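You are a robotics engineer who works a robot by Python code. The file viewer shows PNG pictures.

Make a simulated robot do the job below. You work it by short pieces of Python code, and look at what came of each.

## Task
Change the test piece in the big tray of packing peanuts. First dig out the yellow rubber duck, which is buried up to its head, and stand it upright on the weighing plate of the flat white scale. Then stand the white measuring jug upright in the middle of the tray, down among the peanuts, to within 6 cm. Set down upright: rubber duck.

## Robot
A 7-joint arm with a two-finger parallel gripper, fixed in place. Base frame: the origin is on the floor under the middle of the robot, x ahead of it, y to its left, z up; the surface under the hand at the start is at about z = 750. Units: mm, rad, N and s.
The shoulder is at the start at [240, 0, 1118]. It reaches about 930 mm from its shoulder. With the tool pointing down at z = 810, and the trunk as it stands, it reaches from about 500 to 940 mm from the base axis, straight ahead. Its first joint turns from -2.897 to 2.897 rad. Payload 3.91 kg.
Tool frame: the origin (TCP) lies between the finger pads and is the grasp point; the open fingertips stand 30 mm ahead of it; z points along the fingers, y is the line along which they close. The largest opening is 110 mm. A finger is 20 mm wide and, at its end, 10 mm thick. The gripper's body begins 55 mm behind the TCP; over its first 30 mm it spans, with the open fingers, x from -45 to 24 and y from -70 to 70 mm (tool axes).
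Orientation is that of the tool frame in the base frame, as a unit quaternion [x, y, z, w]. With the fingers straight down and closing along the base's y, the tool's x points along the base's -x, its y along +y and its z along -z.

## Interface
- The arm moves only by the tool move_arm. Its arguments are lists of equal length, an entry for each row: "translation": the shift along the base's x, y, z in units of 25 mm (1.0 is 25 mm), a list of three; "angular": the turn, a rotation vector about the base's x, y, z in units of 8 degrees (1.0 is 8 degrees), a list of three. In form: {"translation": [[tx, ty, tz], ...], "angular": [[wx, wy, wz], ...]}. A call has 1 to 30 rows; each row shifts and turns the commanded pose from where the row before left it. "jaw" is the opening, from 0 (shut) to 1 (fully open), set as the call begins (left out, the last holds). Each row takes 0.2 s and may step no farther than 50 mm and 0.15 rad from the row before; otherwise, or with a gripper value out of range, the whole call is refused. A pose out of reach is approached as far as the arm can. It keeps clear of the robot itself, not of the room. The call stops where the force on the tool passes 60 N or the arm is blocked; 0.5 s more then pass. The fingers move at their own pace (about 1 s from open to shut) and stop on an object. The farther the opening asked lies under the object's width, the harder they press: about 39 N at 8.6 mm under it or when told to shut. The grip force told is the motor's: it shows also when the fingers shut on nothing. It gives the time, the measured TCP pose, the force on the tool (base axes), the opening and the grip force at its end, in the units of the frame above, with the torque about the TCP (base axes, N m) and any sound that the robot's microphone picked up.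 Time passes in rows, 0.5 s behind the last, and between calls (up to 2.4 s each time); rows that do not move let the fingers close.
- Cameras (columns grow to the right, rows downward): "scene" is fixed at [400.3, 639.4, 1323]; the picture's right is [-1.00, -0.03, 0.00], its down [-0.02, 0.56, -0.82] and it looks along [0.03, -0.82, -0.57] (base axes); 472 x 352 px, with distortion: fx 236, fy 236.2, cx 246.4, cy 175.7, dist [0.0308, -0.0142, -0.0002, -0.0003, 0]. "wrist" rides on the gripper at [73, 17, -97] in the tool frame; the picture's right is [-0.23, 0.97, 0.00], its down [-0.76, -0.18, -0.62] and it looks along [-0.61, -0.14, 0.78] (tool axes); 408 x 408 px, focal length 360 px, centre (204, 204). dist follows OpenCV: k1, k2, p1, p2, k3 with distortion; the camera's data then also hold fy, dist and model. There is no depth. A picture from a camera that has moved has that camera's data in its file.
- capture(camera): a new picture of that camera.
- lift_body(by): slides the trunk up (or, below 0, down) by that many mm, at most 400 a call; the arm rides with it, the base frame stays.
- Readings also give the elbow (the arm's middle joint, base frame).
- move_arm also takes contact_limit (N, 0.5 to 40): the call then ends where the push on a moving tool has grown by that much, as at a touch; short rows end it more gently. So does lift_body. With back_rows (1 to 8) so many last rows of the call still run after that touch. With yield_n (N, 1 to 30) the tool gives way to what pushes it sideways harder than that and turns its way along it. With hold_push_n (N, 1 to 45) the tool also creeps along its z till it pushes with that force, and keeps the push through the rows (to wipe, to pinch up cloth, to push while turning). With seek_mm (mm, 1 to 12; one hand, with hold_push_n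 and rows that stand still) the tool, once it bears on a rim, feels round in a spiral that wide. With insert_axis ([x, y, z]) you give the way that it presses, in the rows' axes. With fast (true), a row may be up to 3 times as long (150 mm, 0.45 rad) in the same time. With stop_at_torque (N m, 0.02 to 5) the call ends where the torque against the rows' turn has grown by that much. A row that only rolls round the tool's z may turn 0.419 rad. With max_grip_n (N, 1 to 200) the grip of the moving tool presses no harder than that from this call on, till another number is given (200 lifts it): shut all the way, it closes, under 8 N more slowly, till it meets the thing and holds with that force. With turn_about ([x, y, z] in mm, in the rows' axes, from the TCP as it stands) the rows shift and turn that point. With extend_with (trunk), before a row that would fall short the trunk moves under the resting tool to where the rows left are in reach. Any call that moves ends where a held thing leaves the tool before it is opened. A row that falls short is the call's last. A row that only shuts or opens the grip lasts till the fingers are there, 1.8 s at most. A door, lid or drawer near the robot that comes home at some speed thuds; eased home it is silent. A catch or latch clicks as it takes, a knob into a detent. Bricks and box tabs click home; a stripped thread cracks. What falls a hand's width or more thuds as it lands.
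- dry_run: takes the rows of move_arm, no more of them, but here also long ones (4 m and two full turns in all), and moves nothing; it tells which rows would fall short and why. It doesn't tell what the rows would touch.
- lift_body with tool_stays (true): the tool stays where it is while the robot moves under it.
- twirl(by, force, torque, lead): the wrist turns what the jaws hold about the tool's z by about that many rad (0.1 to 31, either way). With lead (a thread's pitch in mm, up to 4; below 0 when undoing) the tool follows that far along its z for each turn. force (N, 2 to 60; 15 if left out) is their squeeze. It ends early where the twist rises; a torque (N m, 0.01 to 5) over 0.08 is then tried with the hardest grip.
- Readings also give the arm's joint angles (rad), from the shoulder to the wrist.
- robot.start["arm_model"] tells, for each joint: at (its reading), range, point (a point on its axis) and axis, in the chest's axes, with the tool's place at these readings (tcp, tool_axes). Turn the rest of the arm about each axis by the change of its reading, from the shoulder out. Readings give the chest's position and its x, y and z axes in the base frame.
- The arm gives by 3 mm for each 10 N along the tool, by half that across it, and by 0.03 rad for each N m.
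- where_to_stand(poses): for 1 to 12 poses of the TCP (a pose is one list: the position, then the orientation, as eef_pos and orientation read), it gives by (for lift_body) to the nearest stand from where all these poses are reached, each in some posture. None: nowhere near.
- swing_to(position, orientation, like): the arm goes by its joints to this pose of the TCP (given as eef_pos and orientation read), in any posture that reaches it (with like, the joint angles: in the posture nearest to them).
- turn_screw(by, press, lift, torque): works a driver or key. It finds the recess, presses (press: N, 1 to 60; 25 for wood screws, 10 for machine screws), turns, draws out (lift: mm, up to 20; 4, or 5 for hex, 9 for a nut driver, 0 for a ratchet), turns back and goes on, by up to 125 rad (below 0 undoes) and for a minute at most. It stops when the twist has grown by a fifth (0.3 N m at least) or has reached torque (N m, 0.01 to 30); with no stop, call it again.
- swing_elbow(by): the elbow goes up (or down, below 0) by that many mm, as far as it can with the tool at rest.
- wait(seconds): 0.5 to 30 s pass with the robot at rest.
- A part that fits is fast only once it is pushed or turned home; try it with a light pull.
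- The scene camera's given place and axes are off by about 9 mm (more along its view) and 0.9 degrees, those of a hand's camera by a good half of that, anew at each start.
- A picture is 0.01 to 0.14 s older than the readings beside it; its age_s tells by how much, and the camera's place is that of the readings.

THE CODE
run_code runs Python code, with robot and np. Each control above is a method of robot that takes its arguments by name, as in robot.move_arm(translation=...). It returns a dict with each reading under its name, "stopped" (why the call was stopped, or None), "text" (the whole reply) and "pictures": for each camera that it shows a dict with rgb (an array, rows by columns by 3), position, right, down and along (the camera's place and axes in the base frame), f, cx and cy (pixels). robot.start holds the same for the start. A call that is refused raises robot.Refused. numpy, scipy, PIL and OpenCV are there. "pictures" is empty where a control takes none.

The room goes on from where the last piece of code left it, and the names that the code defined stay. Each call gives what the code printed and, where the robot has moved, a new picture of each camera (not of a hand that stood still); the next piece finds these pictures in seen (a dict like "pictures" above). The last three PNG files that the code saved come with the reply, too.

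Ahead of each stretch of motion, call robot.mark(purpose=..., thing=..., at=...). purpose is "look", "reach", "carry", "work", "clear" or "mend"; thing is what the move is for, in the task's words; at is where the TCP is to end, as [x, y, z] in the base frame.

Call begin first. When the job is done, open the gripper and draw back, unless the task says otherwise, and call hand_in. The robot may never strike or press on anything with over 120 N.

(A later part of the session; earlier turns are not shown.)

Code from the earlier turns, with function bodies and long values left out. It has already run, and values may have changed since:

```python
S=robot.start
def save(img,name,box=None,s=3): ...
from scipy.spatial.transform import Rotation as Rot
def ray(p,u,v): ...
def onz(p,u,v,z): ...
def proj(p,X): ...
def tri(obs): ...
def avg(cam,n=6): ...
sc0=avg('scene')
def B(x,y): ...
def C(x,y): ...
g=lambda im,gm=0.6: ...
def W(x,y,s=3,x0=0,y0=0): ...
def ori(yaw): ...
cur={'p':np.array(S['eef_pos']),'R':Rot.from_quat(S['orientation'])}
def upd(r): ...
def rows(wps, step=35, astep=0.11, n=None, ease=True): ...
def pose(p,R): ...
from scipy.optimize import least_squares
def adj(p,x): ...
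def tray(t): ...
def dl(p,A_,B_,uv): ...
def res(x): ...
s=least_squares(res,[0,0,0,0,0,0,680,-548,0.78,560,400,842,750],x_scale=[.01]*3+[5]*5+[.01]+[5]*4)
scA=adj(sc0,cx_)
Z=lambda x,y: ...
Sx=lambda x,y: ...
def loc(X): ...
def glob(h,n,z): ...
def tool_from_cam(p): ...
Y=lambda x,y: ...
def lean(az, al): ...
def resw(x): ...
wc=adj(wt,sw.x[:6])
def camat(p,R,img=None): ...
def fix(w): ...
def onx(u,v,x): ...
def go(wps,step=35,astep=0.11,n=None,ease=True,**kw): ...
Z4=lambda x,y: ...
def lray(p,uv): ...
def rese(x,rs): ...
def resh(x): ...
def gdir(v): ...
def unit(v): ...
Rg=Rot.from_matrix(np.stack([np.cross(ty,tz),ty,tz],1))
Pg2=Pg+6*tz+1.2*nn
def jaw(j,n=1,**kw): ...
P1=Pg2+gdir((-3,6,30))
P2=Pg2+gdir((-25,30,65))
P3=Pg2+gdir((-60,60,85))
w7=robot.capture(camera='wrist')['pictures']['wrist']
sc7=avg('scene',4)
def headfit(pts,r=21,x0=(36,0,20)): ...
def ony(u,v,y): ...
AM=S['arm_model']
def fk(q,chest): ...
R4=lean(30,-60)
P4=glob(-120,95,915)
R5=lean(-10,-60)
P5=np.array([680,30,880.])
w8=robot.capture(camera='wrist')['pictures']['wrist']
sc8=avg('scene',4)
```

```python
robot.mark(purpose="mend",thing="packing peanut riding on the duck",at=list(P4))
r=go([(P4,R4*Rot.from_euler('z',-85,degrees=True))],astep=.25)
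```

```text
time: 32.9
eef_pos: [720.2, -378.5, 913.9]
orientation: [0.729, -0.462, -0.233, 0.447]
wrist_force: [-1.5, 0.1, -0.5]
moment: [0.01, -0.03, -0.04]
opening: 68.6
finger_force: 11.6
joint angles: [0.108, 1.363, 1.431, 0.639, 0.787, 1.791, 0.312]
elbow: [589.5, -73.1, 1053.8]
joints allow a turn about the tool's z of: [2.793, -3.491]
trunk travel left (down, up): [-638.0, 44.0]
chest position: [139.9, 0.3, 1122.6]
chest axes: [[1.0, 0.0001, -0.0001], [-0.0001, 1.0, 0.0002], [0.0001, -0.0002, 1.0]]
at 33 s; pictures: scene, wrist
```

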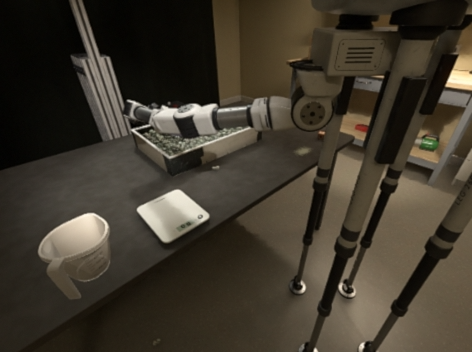

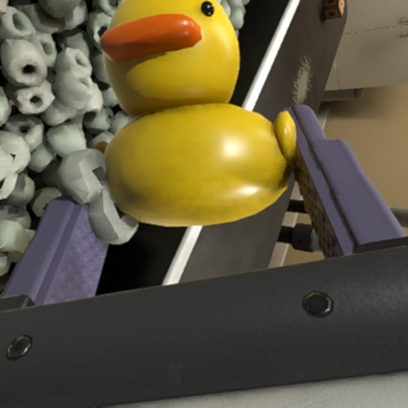

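```python
r=go([(P4,R4*Rot.from_euler('z',-150,degrees=True))],astep=.3)
w9=robot.capture(camera='wrist')['pictures']['wrist']
```

```text
time: 37.1
eef_pos: [720.7, -377.4, 915.6]
orientation: [0.866, 0.0, -0.431, 0.253]
wrist_force: [0.3, -0.1, -1.0]
moment: [-0.01, 0.0, -0.03]
opening: 68.6
finger_force: 11.3
joint angles: [0.091, 1.407, 1.557, 0.66, 0.675, 1.751, -0.791]
elbow: [587.7, -64.6, 1065.8]
joints allow a turn about the tool's z of: [3.84, -2.443]
trunk travel left (down, up): [-638.0, 44.0]
chest position: [140.0, 0.4, 1122.6]
chest axes: [[1.0, 0.0, -0.0001], [0.0, 1.0, 0.0], [0.0001, 0.0, 1.0]]
at 37 s; pictures: scene, wrist
```

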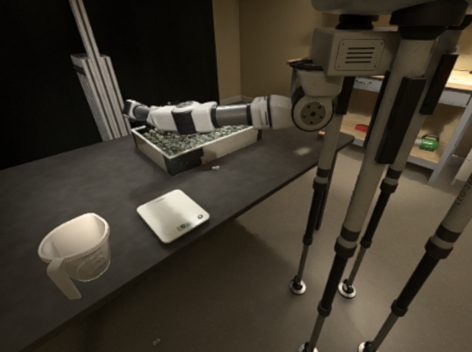

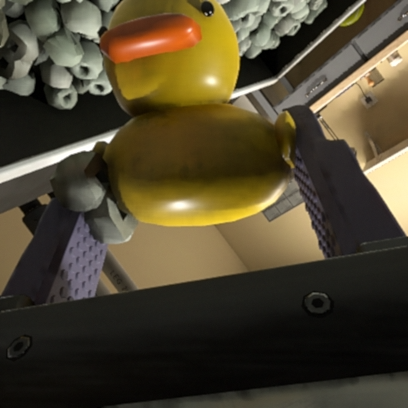

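```python
P5=np.array([678,28,875.])
wp=[(np.array([712,-230,935.]),lean(18,-60)*Rot.from_euler('z',-70,degrees=True)),(np.array([688,-40,915.]),lean(-2,-60)*Rot.from_euler('z',-15,degrees=True)),(P5,R5)]
rw=rows(wp,astep=.135);print(len(rw['angular']),max(np.linalg.norm(a)*np.radians(8) for a in rw['angular']))
t=robot.dry_run(**rw)['text'];print(t)
if t.startswith('every'):
    robot.mark(purpose="carry",thing="yellow rubber duck",at=[700,25,810])
    r=go(wp,astep=.135)
    w9=robot.capture(camera='wrist')['pictures']['wrist'];f9=fix(w9)
    save(w9['rgb'],'b.png',None,3)
    sc9=avg('scene',4);save(g(sc9['rgb'],.8),'c.png',(90,140,220,250),9)
```

```text
25 0.13077050505940616
every row is in reach
time: 45.3
eef_pos: [676.8, 28.7, 875.1]
orientation: [0.079, 0.861, 0.049, -0.499]
wrist_force: [-0.1, 0.5, -1.0]
moment: [0.0, 0.04, -0.02]
opening: 68.6
finger_force: 11.5
joint angles: [-0.478, 1.71, 2.231, 1.222, 0.789, 2.011, 2.768]
elbow: [571.8, 139.1, 1149.9]
joints allow a turn about the tool's z of: [0.175, -5.934]
trunk travel left (down, up): [-638.0, 44.0]
chest position: [139.9, 0.4, 1122.8]
chest axes: [[1.0, 0.0, 0.0001], [0.0, 1.0, 0.0], [-0.0001, 0.0, 1.0]]
at 46 s; pictures: scene, wrist, b.png, c.png
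```

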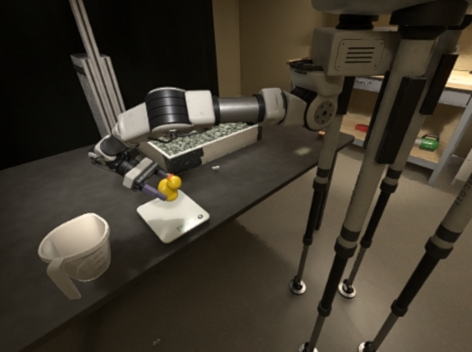

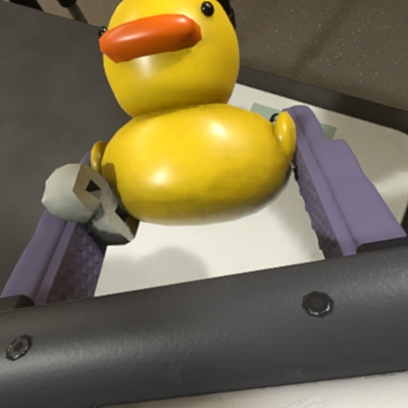

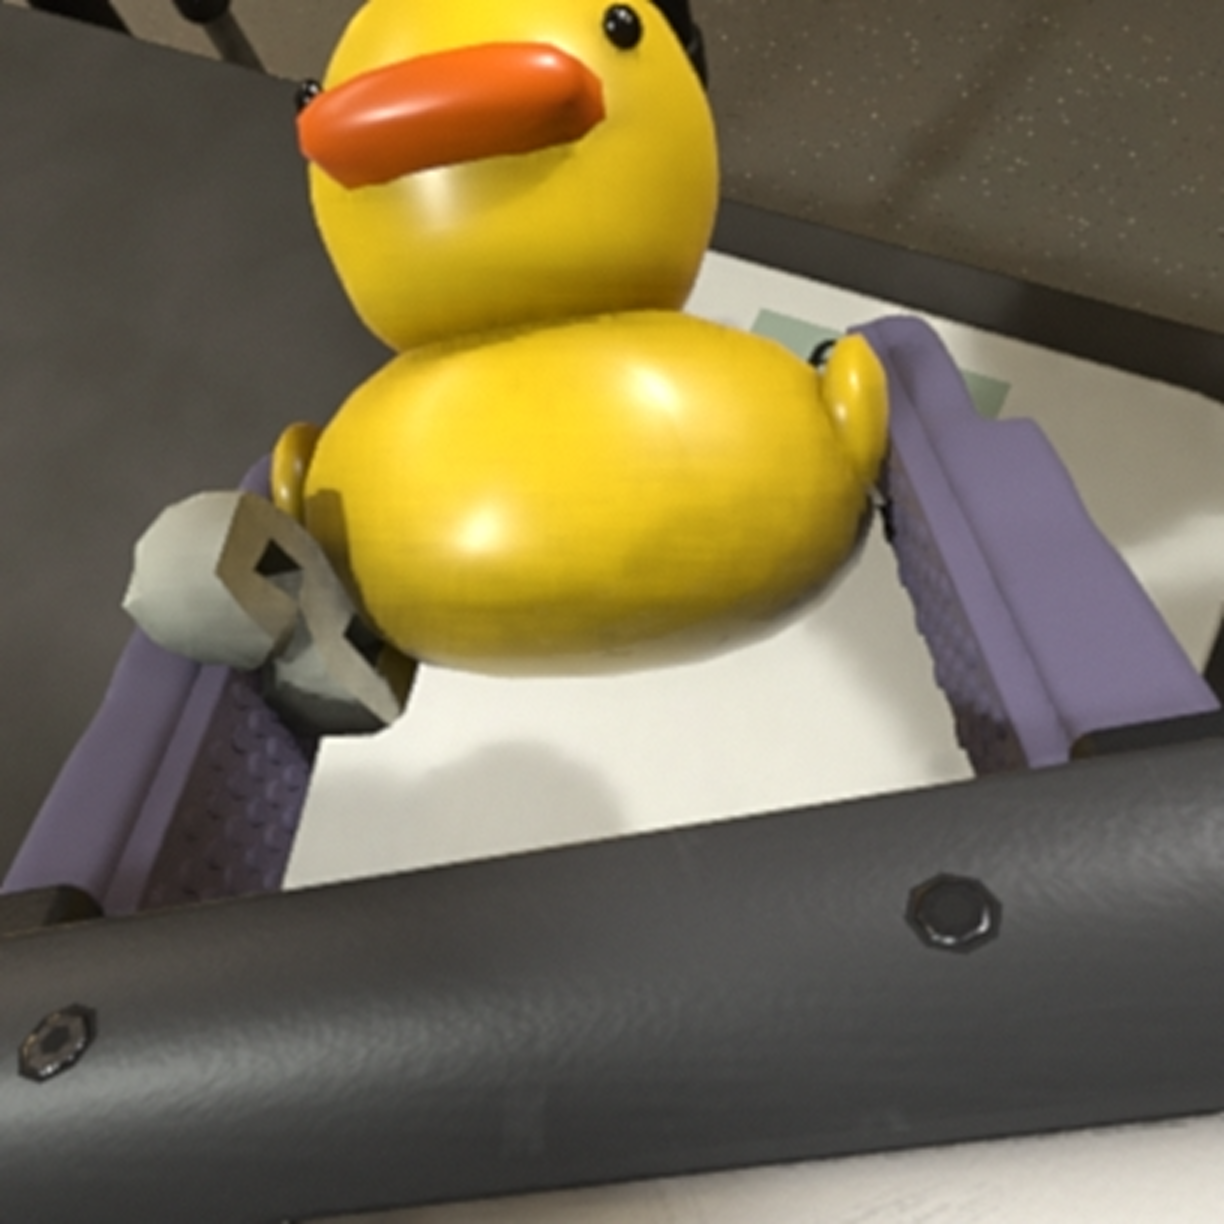

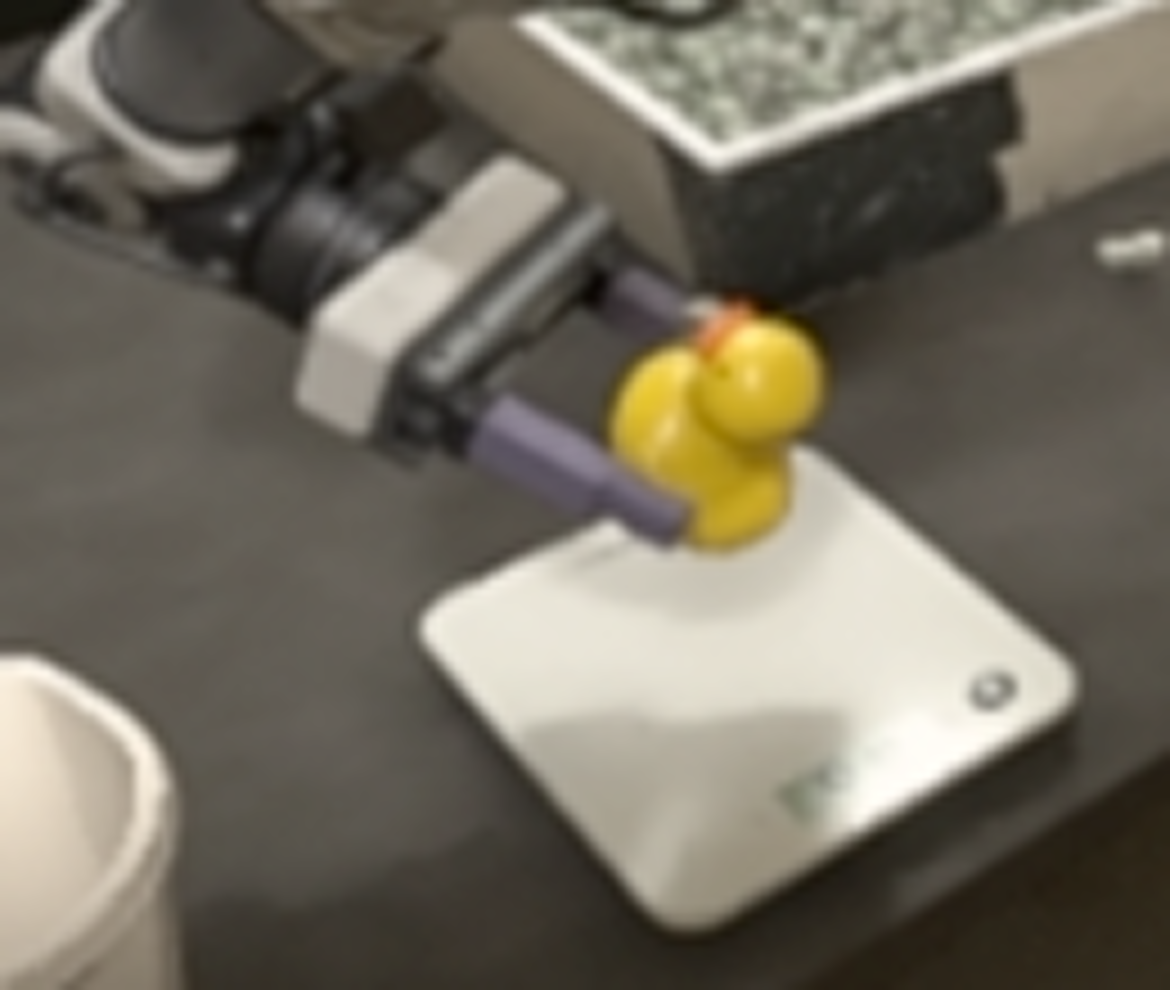

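```python
sc9=avg('scene',8)
D=lambda x,y:W(x,y,9,90,140)
T5=lambda v:P5+R5.apply(v)
print((proj(scA,[T5([0,39.3,30]),T5([10,44.3,30]),T5([-10,44.3,30]),T5([38,1.5,22])])-[90,140]+.5)*9)
extra=[(T5([0,39.3,30]),D(686,527))]
def res2(x):
    c=adj(sc0,x[:6]);return np.concatenate([res(x)]+[(proj(c,X)[0]-uv)/0.4 for X,uv in extra])
s2=least_squares(res2,s.x,x_scale=[.01]*3+[5]*5+[.01]+[5]*4);print(s2.x,s2.fun[-2:],np.std(s2.fun))
scA=adj(sc0,s2.x[:6])
f9=camat(P5,R5)
X,e=tri([(scA,*D(760,382)),(f9,*W(515,165))]);print('head',R5.inv().apply(X-P5),e)
for z in (760,765,770,775,780):
    a=[onz(f9,*W(*q),z) for q in [(710,251),(1222,400)]];b=[onz(scA,*D(*q),z) for q in [(740,916),(1050,718)]]
    print(z,[round(loc(v)[1],1) for v in a+b], 'disp',onz(f9,*W(1010,384),z),onz(f9,*W(762,309),z))
print('table edge',[round(loc(v)[1],1) for v in [onz(f9,*W(0,8),750),onz(f9,*W(1222,318),750),onz(scA,*D(830,985),750),onz(scA,*D(1165,770),750)]])
save(g(sc9['rgb'],.9),'a.png',(145,165,195,210),24)
save(sc8['rgb'],'b.png',(130,180,220,250),12)
```

```text
[[689.14 532.85]
 [690.95 524.18]
 [673.58 559.55]
 [752.53 387.21]]
[  -0.01   -0.     -0.01   -7.08   -1.71    6.55  682.8  -554.45    0.77
  558.07  409.14  840.67  749.18] [0.18 0.35] 0.6772768159446325
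head [39.25  0.9  24.65] [0.6, 0.6]
760 [np.float64(-346.6), np.float64(-349.0), np.float64(-346.0), np.float64(-339.9)] disp [614.16 122.53 760.  ] [571.53  78.92 760.  ]
765 [np.float64(-343.3), np.float64(-345.6), np.float64(-350.5), np.float64(-344.4)] disp [616.69 120.64 765.  ] [575.01  78.   765.  ]
770 [np.float64(-340.0), np.float64(-342.3), np.float64(-355.0), np.float64(-349.0)] disp [619.21 118.75 770.  ] [578.49  77.08 770.  ]
775 [np.float64(-336.6), np.float64(-338.9), np.float64(-359.5), np.float64(-353.6)] disp [621.74 116.86 775.  ] [581.97  76.17 775.  ]
780 [np.float64(-333.3), np.float64(-335.5), np.float64(-364.0), np.float64(-358.1)] disp [624.27 114.97 780.  ] [585.45  75.25 780.  ]
table edge [np.float64(-361.7), np.float64(-376.5), np.float64(-384.1), np.float64(-382.6)]
at 50 s; pictures: a.png, b.png
```

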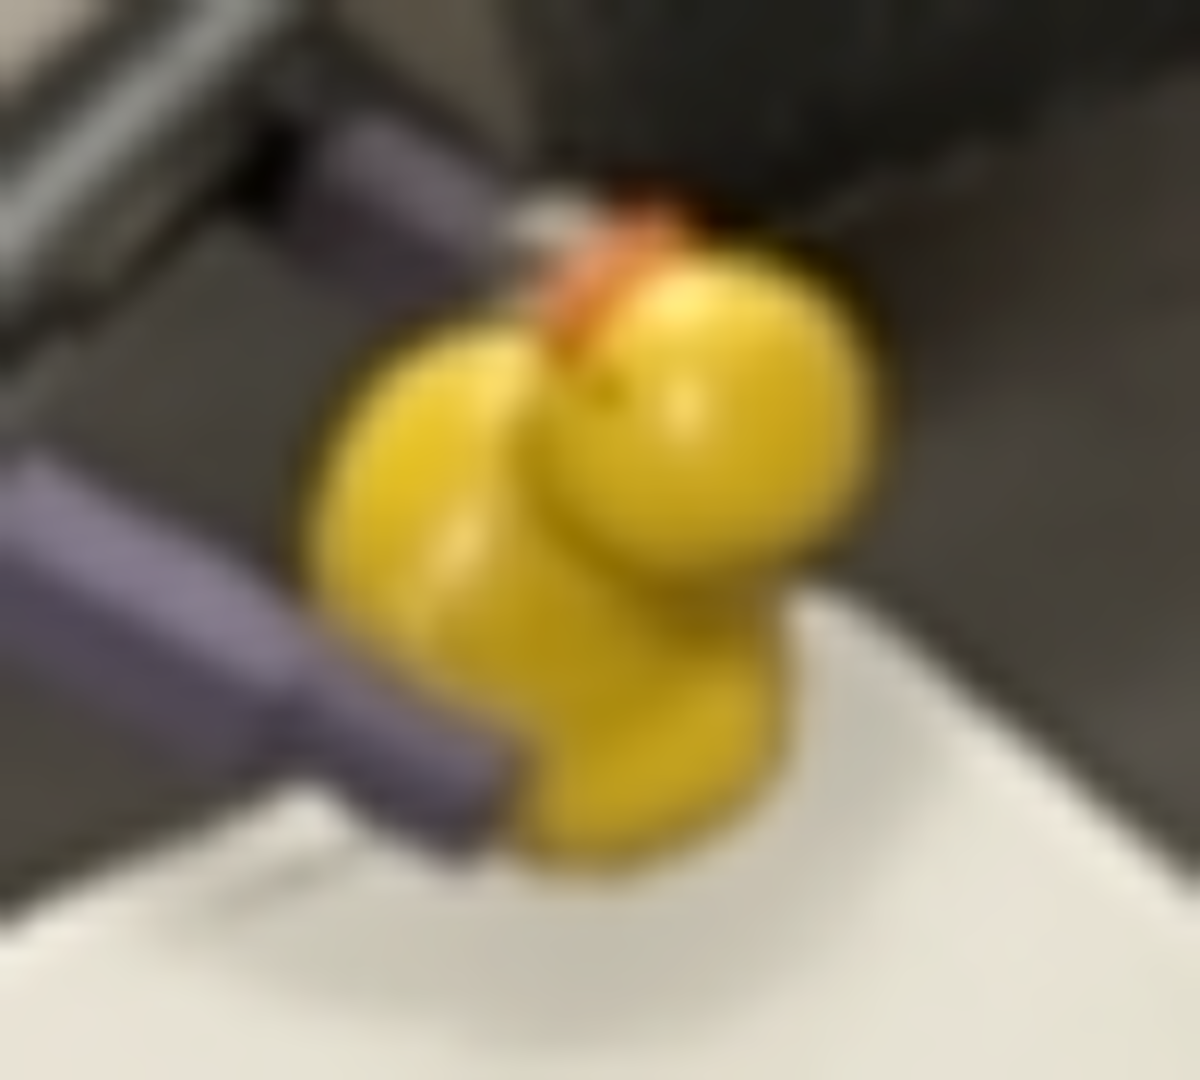

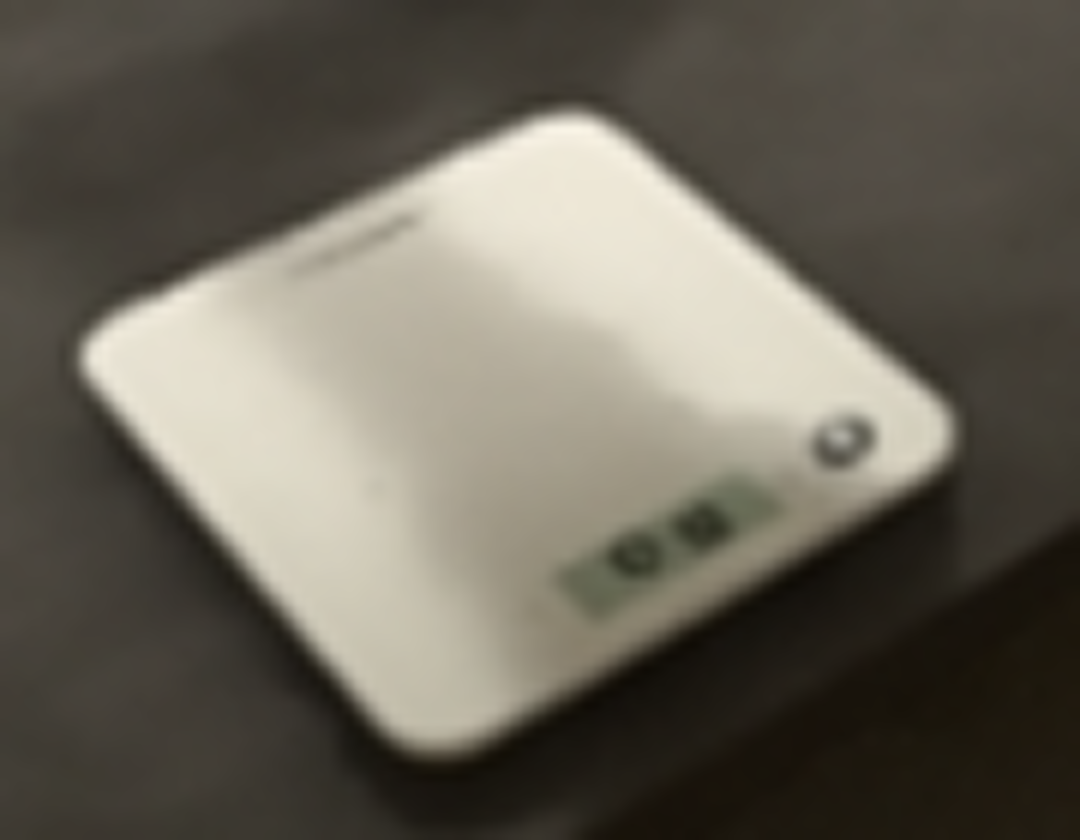

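```python
E=lambda x,y:W(x,y,24,145,165);F=lambda x,y:W(x,y,12,130,180)
print(tri([(scA,*F(595,622)),(f9,*W(1010,384))]),tri([(scA,*F(785,515)),(f9,*W(762,309))]))
def mid(p,uv,P,R,y=0):
    o,d=ray(p,*uv);o=R.inv().apply(o-P);d=R.inv().apply(d);return o+d*(y-o[1])/d[1]
for nm,q in [('tail',(715,825)),('tail top',(690,770)),('beak',(610,270)),('dip',(640,690))]:
    X=mid(scA,E(*q),P5,R5);print(nm,X,R5.apply(X))
X,e=tri([(scA,*E(605,262)),(f9,*W(440,112))]);print('beak',R5.inv().apply(X-P5),e)
cs=[onz(scA,*F(*q),766) for q in [(55,345),(578,90),(985,440),(430,785)]];print(cs,np.mean(cs,0))
# ellipsoid in the tool frame
def tray_(p,uv,P,R):
    o,d=ray(p,*uv);return R.inv().apply(o-P),R.inv().apply(d)
rb=[ray(wc,*W(*q)) for q in [(395,355),(340,410),(310,480),(318,560),(360,625),(420,662),(520,676),(620,672),(720,655),(800,620),(855,560),(878,500),(820,372),(770,338),(690,313)]]
rb+=[tray_(scA,E(*q),P5,R5) for q in [(520,320),(430,340),(350,420),(310,520),(320,600)]]
def re2(x): return rese(np.array([x[0],x[1],x[2],x[3],x[4],x[5],0,x[6],x[7]]),rb)
s3=least_squares(re2,[-5,0,15,22,33,42,-0.6,0]);print(s3.x,np.degrees(s3.x[6:]),np.std(s3.fun))
print(robot.dry_run(**rows([(P5+[0,0,-50],R5),(P5+[35,-6,-72],R5)],step=8))['text'])
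```

```text
(array([618.74, 120.31, 767.22]), [1.0, 1.0]) (array([577.22,  78.67, 765.99]), [1.6, 1.6])
tail [-27.91   0.    49.61] [-28.57   5.04 -48.98]
tail top [-20.69   0.    43.19] [-26.65   4.7  -39.52]
beak [53.98  0.    5.32] [-31.12   5.49  44.09]
dip [-11.66   0.    32.37] [-21.87   3.86 -26.28]
beak [51.11 -1.71  3.79] [1.5, 1.5]
[array([806.81,  15.34, 766.  ]), array([ 687.07, -112.68,  766.  ]), array([527.54,  49.81, 766.  ]), array([646.61, 173.76, 766.  ])] [667.01  31.56 766.  ]
[-210481.18  -30376.22  405751.47    1345.52    2398.66  458131.13
      -0.48       0.28] [-27.75  16.1 ] 0.00022221717435761532
every row is in reach
at 52 s; pictures: scene, wrist
```

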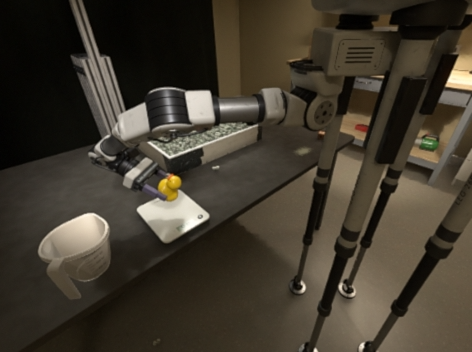

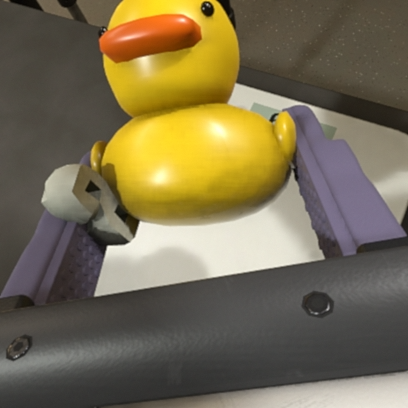

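```python
R6=lean(-3,-60);fw=np.array([np.cos(np.radians(-3)),np.sin(np.radians(-3)),0])
P6=np.array([658,24,826.])
t=robot.dry_run(**rows([(P6,R6),(P6-[0,0,12],R6),(P6+40*fw-[0,0,32],R6)],step=6))['text'];print(t)
if t.startswith('every'):
    robot.mark(purpose="carry",thing="yellow rubber duck",at=[695,22,798])
    r=go([(P6,R6)],step=15)
    r=go([(P6-[0,0,20],R6)],step=2,ease=False,contact_limit=2.5,max_grip_n=6)
    print(r['stopped'])
    sc9=avg('scene',3);save(g(sc9['rgb'],.9),'a.png',(135,170,215,245),14)
```

```text
every row is in reach
time: 56.6
eef_pos: [657.4, 24.2, 824.4]
orientation: [0.024, 0.865, 0.015, -0.502]
wrist_force: [0.5, -0.4, -0.4]
moment: [0.0, 0.01, -0.05]
opening: 68.6
finger_force: 11.0
joint angles: [-0.524, 1.627, 2.239, 1.237, 0.764, 1.909, 2.674]
elbow: [563.5, 155.0, 1123.5]
joints allow a turn about the tool's z of: [0.349, -5.76]
trunk travel left (down, up): [-638.0, 44.0]
chest position: [139.9, 0.4, 1122.8]
chest axes: [[1.0, 0.0, 0.0], [0.0, 1.0, 0.0], [0.0, 0.0, 1.0]]
time: 58.9
eef_pos: [658.7, 23.3, 812.5]
orientation: [0.024, 0.865, 0.016, -0.501]
wrist_force: [0.2, -0.5, -0.5]
moment: [0.02, -0.04, 0.03]
opening: 68.6
finger_force: 7.5
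joint angles: [-0.506, 1.607, 2.262, 1.21, 0.768, 1.897, 2.693]
elbow: [569.9, 152.1, 1115.8]
joints allow a turn about the tool's z of: [0.349, -5.76]
trunk travel left (down, up): [-639.0, 43.0]
chest position: [140.0, -0.7, 1123.6]
chest axes: [[1.0, 0.0, 0.0], [0.0, 1.0, 0.0], [0.0, 0.0, 1.0]]
stopped in row 9: the force on the tool changed by as much as was asked; the commanded pose now lies on the row's line, as far along as the tool got
stopped in row 9: the force on the tool changed by as much as was asked; the commanded pose now lies on the row's line, as far along as the tool got
at 59 s; pictures: scene, wrist, a.png
```

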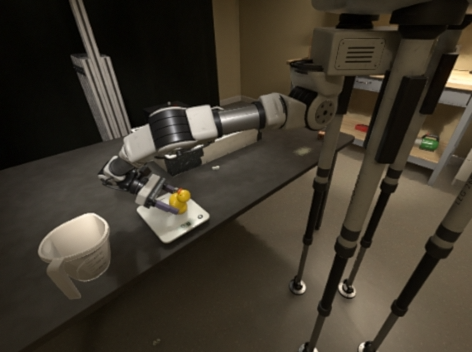

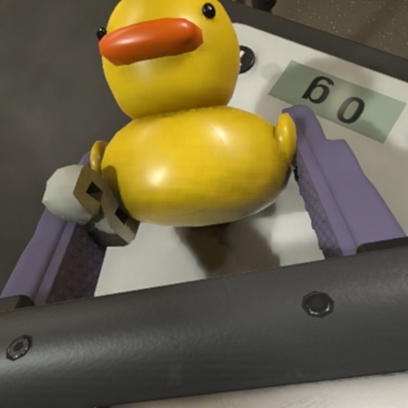

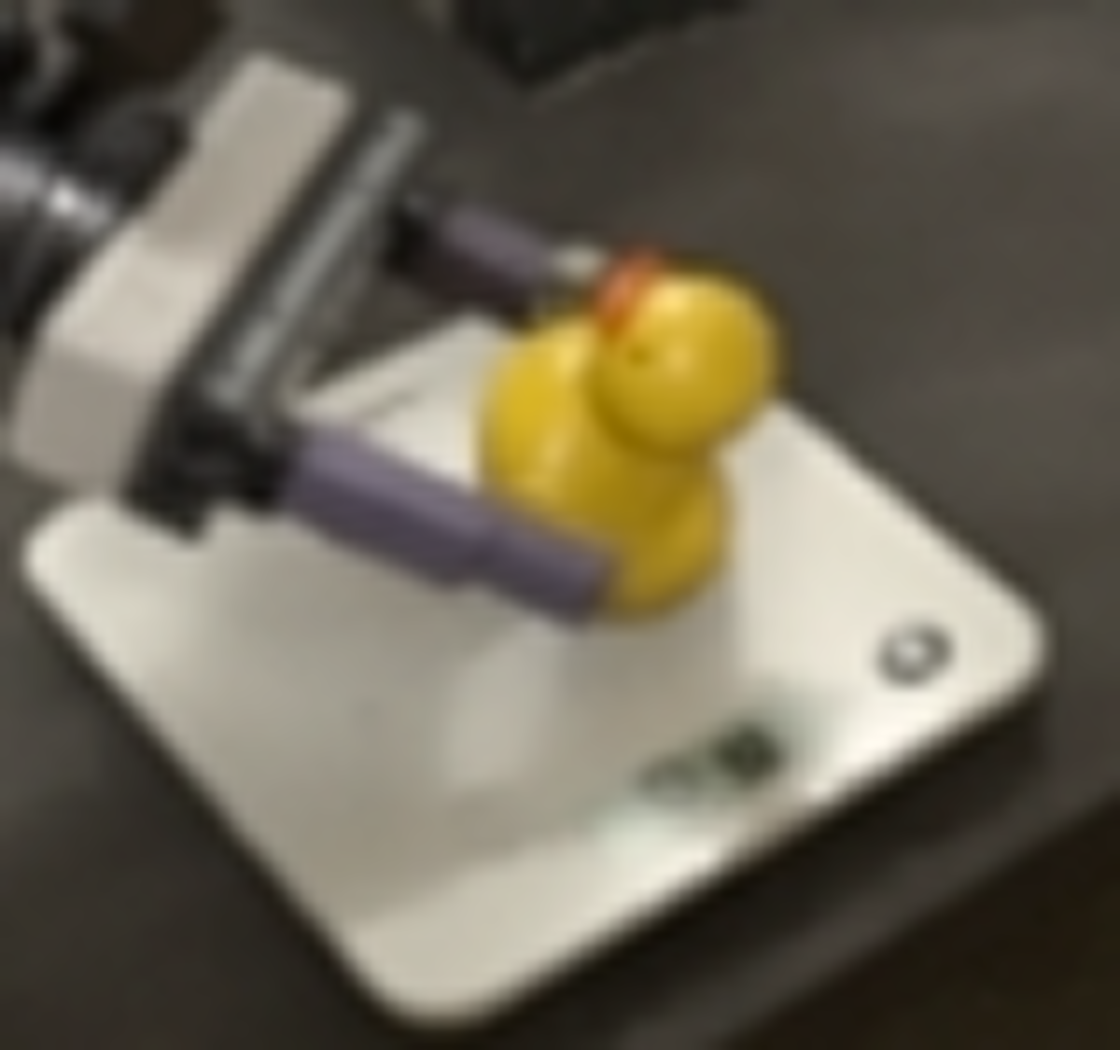

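```python
robot.mark(purpose="carry",thing="yellow rubber duck",at=[695,22,798])
def push(dv,n,f,**kw):
    r=robot.move_arm(translation=[[0,0,-1/25]]+[list(np.array(dv)/n/25)]*n,angular=[[0,0,0]]*(n+1),hold_push_n=f,insert_axis=[0,0,-1],**kw);upd(r);print(r['text']);return r
r=push(18*fw+[0,0,-4],10,3.0)
w10=robot.capture(camera='wrist')['pictures']['wrist'];save(w10['rgb'],'b.png',None,3)
sc9=avg('scene',2);save(g(sc9['rgb'],.9),'a.png',(135,170,215,245),14)
```

```text
time: 61.9
eef_pos: [677.3, 23.6, 807.1]
orientation: [0.023, 0.865, 0.015, -0.502]
wrist_force: [-0.5, -0.1, 1.0]
moment: [0.04, 0.05, 0.04]
opening: 68.6
finger_force: 7.7
joint angles: [-0.463, 1.571, 2.26, 1.098, 0.78, 1.939, 2.731]
elbow: [575.6, 136.2, 1102.0]
joints allow a turn about the tool's z of: [0.349, -5.76]
trunk travel left (down, up): [-639.0, 43.0]
chest position: [140.0, -0.7, 1123.6]
chest axes: [[1.0, 0.0, 0.0], [0.0, 1.0, 0.0], [0.0, 0.0, 1.0]]
at 63 s; pictures: scene, wrist, b.png, a.png
```

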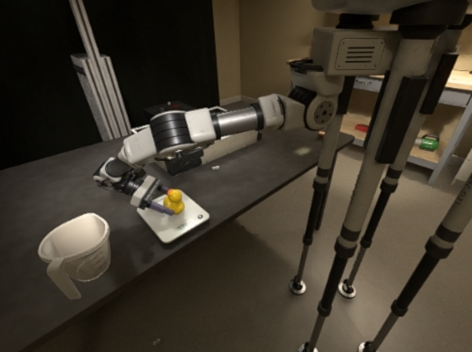

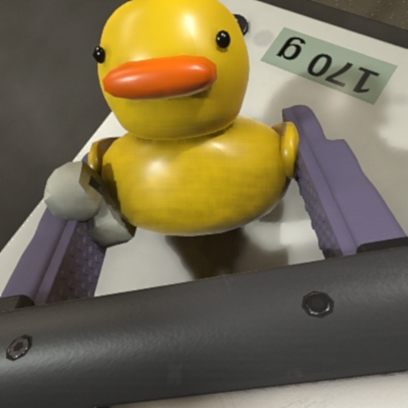

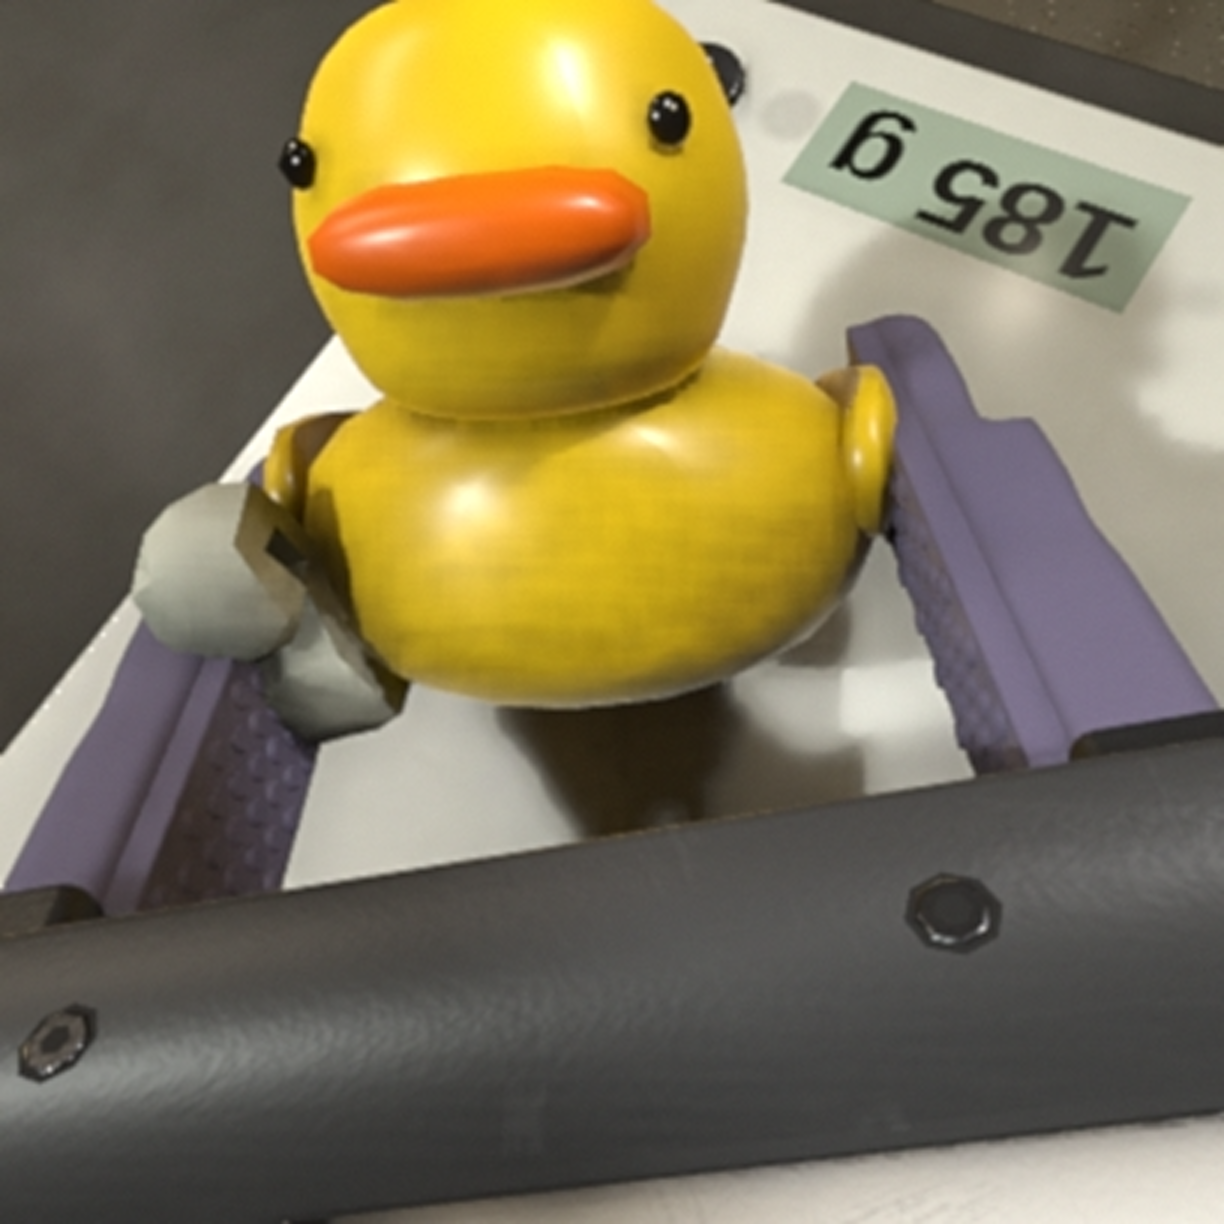

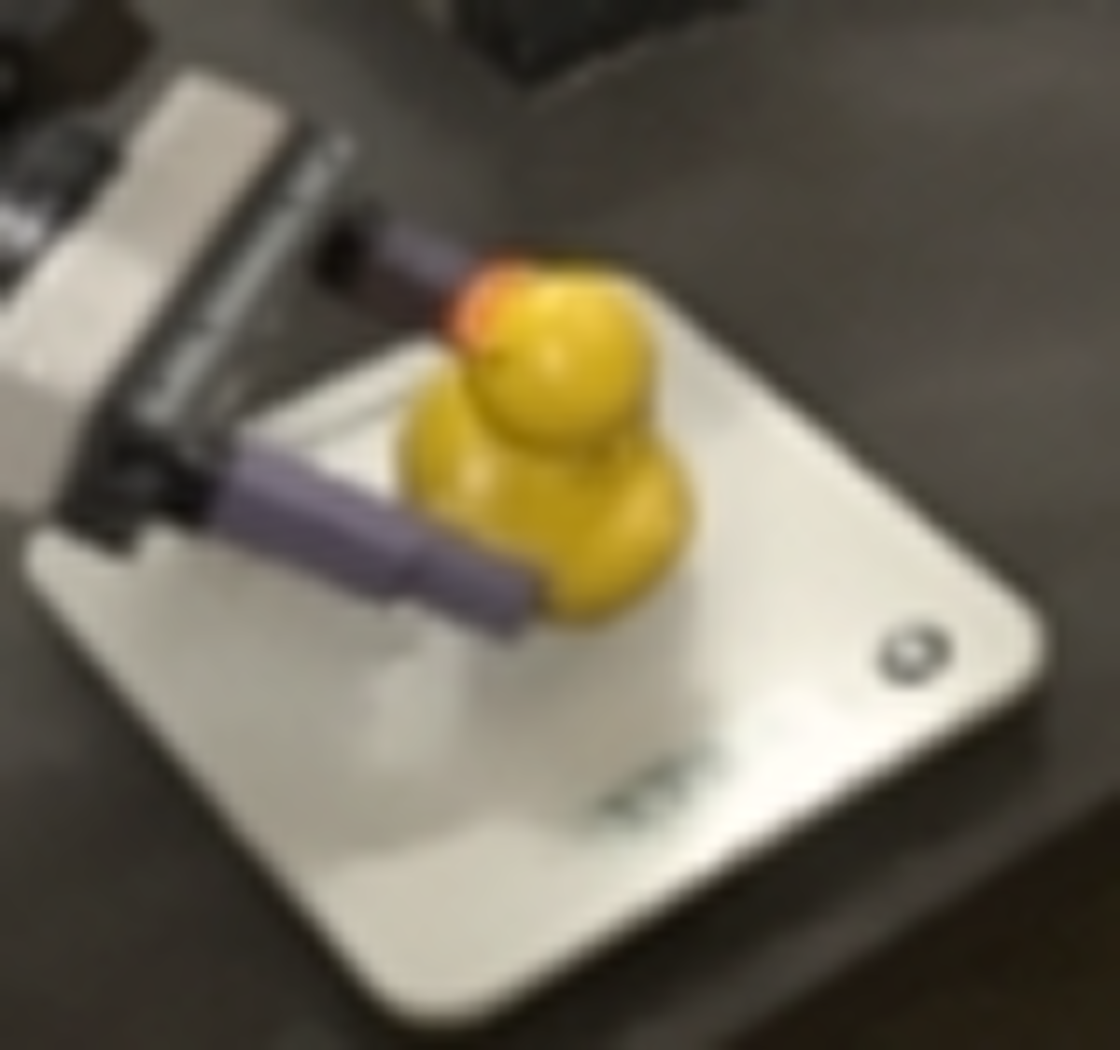

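```python
def eyes(a,b,sep):
    (o,d1),(o,d2)=ray(wc,*W(*a)),ray(wc,*W(*b))
    s=least_squares(lambda x:np.concatenate([proj(wc,[x[0],x[1]-sep/2,x[2]])[0]-W(*a),proj(wc,[x[0],x[1]+sep/2,x[2]])[0]-W(*b)]),[45,0,10]);return s.x
print(eyes((309,97),(621,27),33),eyes((297,162),(668,118),33))
print(headfit([(385,395),(335,330),(305,260),(294,200),(315,80),(365,15),(660,0),(735,120),(748,190),(738,280),(715,345)],21.8))
r=push(19*fw+[0,0,-9],11,3.0)
w10=robot.capture(camera='wrist')['pictures']['wrist'];save(w10['rgb'],'b.png',None,3)
sc9=avg('scene',2);save(g(sc9['rgb'],.9),'a.png',(135,170,215,245),14)
```

```text
[49.27 -1.29 26.15] [46.67  1.53  5.11]
(array([37.6 ,  2.94, 11.13]), np.float64(0.2883750557980483))
time: 68.1
eef_pos: [695.1, 22.1, 804.3]
orientation: [0.024, 0.864, 0.017, -0.503]
wrist_force: [0.6, 1.1, 2.7]
moment: [0.0, 0.05, -0.02]
opening: 68.6
finger_force: 7.7
joint angles: [-0.41, 1.532, 2.257, 0.969, 0.798, 1.99, 2.779]
elbow: [580.7, 119.9, 1089.9]
joints allow a turn about the tool's z of: [0.175, -5.76]
trunk travel left (down, up): [-639.0, 43.0]
chest position: [139.9, -0.7, 1123.6]
chest axes: [[1.0, 0.0, 0.0001], [0.0, 1.0, 0.0001], [-0.0001, -0.0001, 1.0]]
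at 69 s; pictures: scene, wrist, b.png, a.png
```

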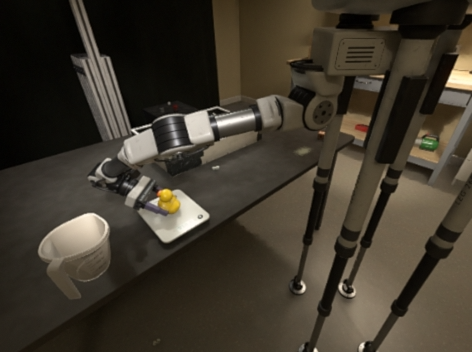

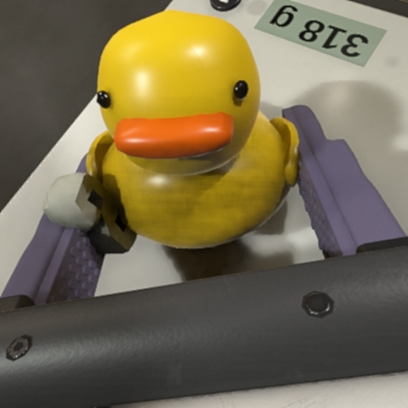

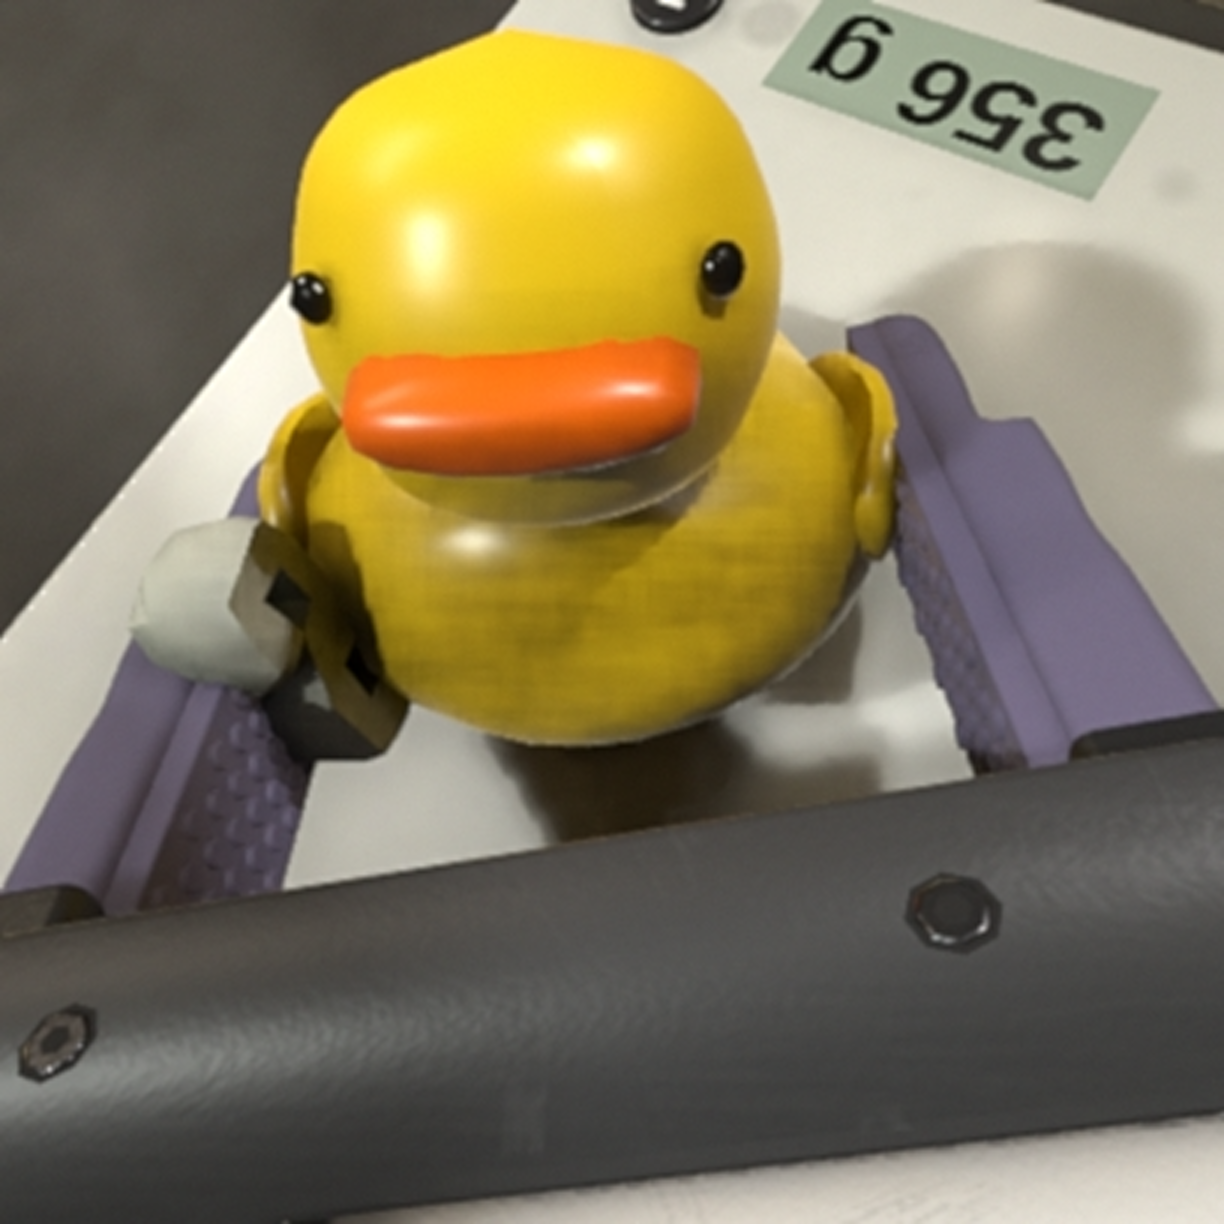

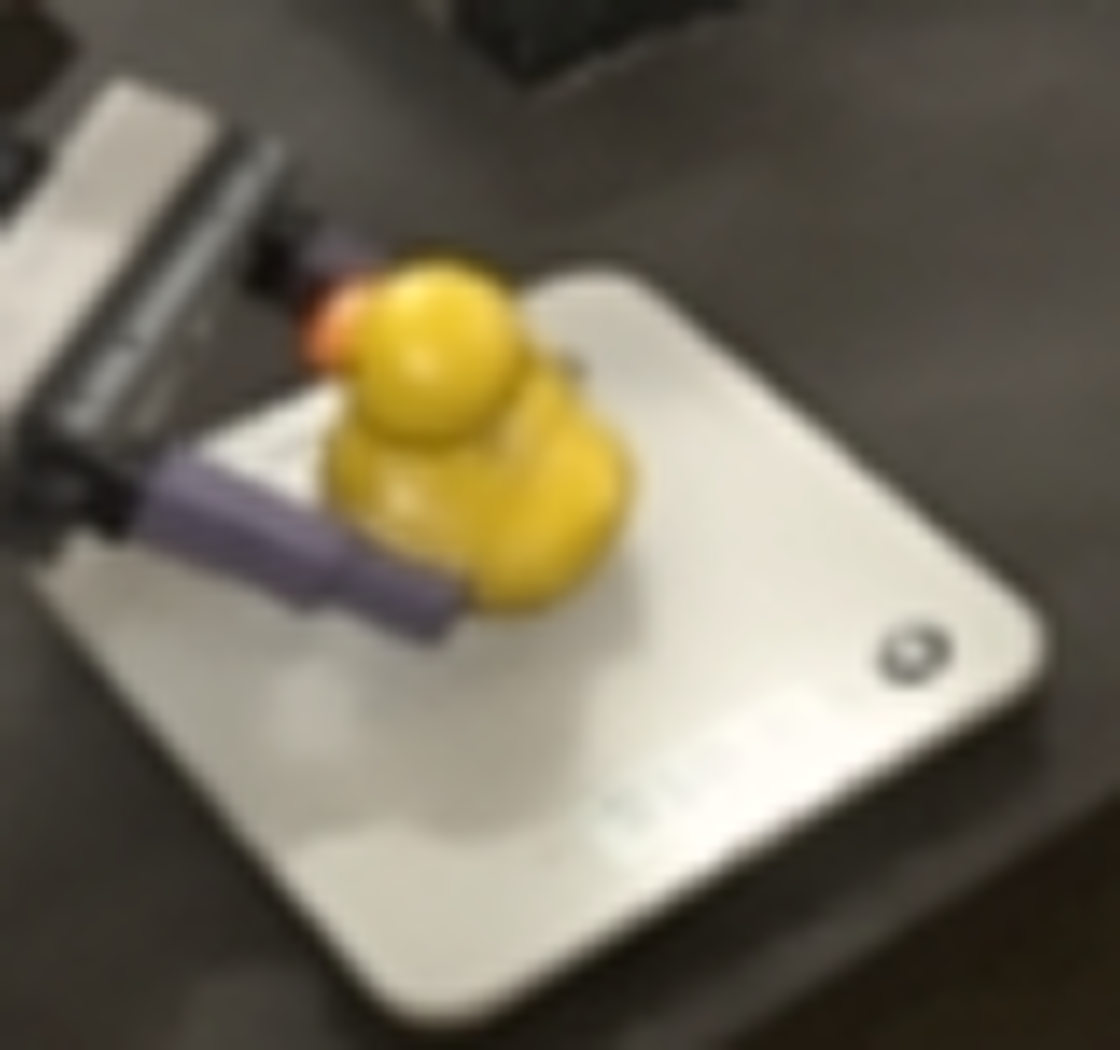

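```python
print(eyes((310,297),(722,268),33))
print(headfit([(340,410),(305,340),(293,250),(305,160),(350,95),(430,55),(600,42),(690,70),(755,160),(780,260),(765,370),(720,450)],21.8))
Pc,Rc=tool_from_cam(w10);f10=fix(w10);H=lambda x,y:W(x,y,14,135,170)
hd,e=tri([(scA,*H(437,350)),(f10,*W(535,275))]);print('head',hd,Rc.inv().apply(hd-Pc),e)
bk,e=tri([(scA,*H(325,322)),(f10,*W(510,425))]);print('beak',bk,Rc.inv().apply(bk-Pc),e)
ey,e=tri([(scA,*H(365,385)),(f10,*W(722,268))]);print('eye',ey,e)
X=mid(scA,H(598,535),Pc,Rc);print('tail',X,Pc+Rc.apply(X))
for q in [(875,558),(840,352)]: print('wing',Pc+Rc.apply(ony(*W(*q),31)))
print(robot.dry_run(**rows([(cur['p']+12*fw-[0,0,3],R6)],step=2))['text'])
```

```text
[ 39.66   3.5  -11.28]
(array([33.99,  3.87,  0.69]), np.float64(0.500321554454992))
head [678.41  26.59 837.74] [37.89  3.65 -3.39] [1.1, 1.1]
beak [701.44  26.13 847.93] [ 35.35   4.47 -28.44] [1.4, 1.4]
eye [688.07  42.99 842.05] [0.7, 0.7]
tail [ 1.46  0.   50.36] [649.58  24.6  779.48]
wing [698.09  52.94 802.26]
wing [679.51  53.95 813.91]
every row is in reach
at 72 s; pictures: scene, wrist
```

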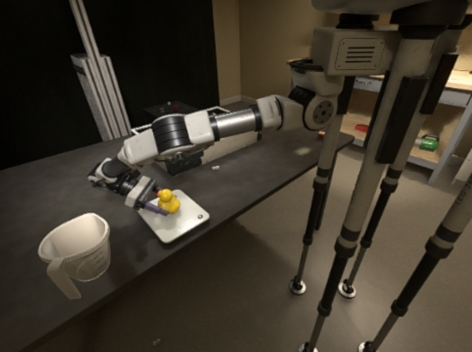

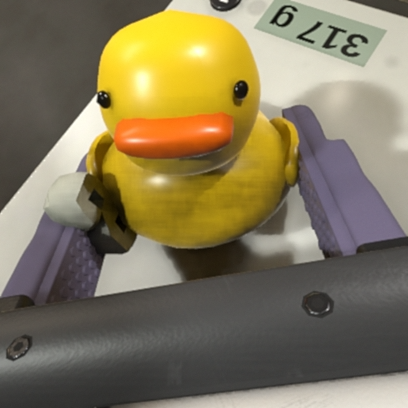

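```python
t=robot.dry_run(**rows([(cur['p']+16*fw-[0,0,7],R6)],step=2))['text'];print(t)
if t.startswith('every'):
    robot.mark(purpose="carry",thing="yellow rubber duck",at=[710,21,799])
    r=push(15*fw+[0,0,-4],9,3.0)
    w10=robot.capture(camera='wrist')['pictures']['wrist'];save(w10['rgb'],'b.png',None,3)
    sc9=avg('scene',2);save(g(sc9['rgb'],.9),'a.png',(135,170,215,245),14)
```

```text
every row is in reach
time: 76.5
eef_pos: [710.2, 21.5, 802.5]
orientation: [0.024, 0.864, 0.016, -0.503]
wrist_force: [0.8, 0.5, 5.3]
moment: [0.0, 0.1, -0.02]
opening: 68.6
finger_force: 6.8
joint angles: [-0.363, 1.501, 2.253, 0.852, 0.812, 2.033, 2.822]
elbow: [584.7, 100.4, 1078.9]
joints allow a turn about the tool's z of: [0.175, -5.934]
trunk travel left (down, up): [-639.0, 43.0]
chest position: [139.7, -0.7, 1123.7]
chest axes: [[1.0, 0.0, 0.0003], [0.0, 1.0, 0.0], [-0.0003, 0.0, 1.0]]
at 77 s; pictures: scene, wrist, b.png, a.png
```

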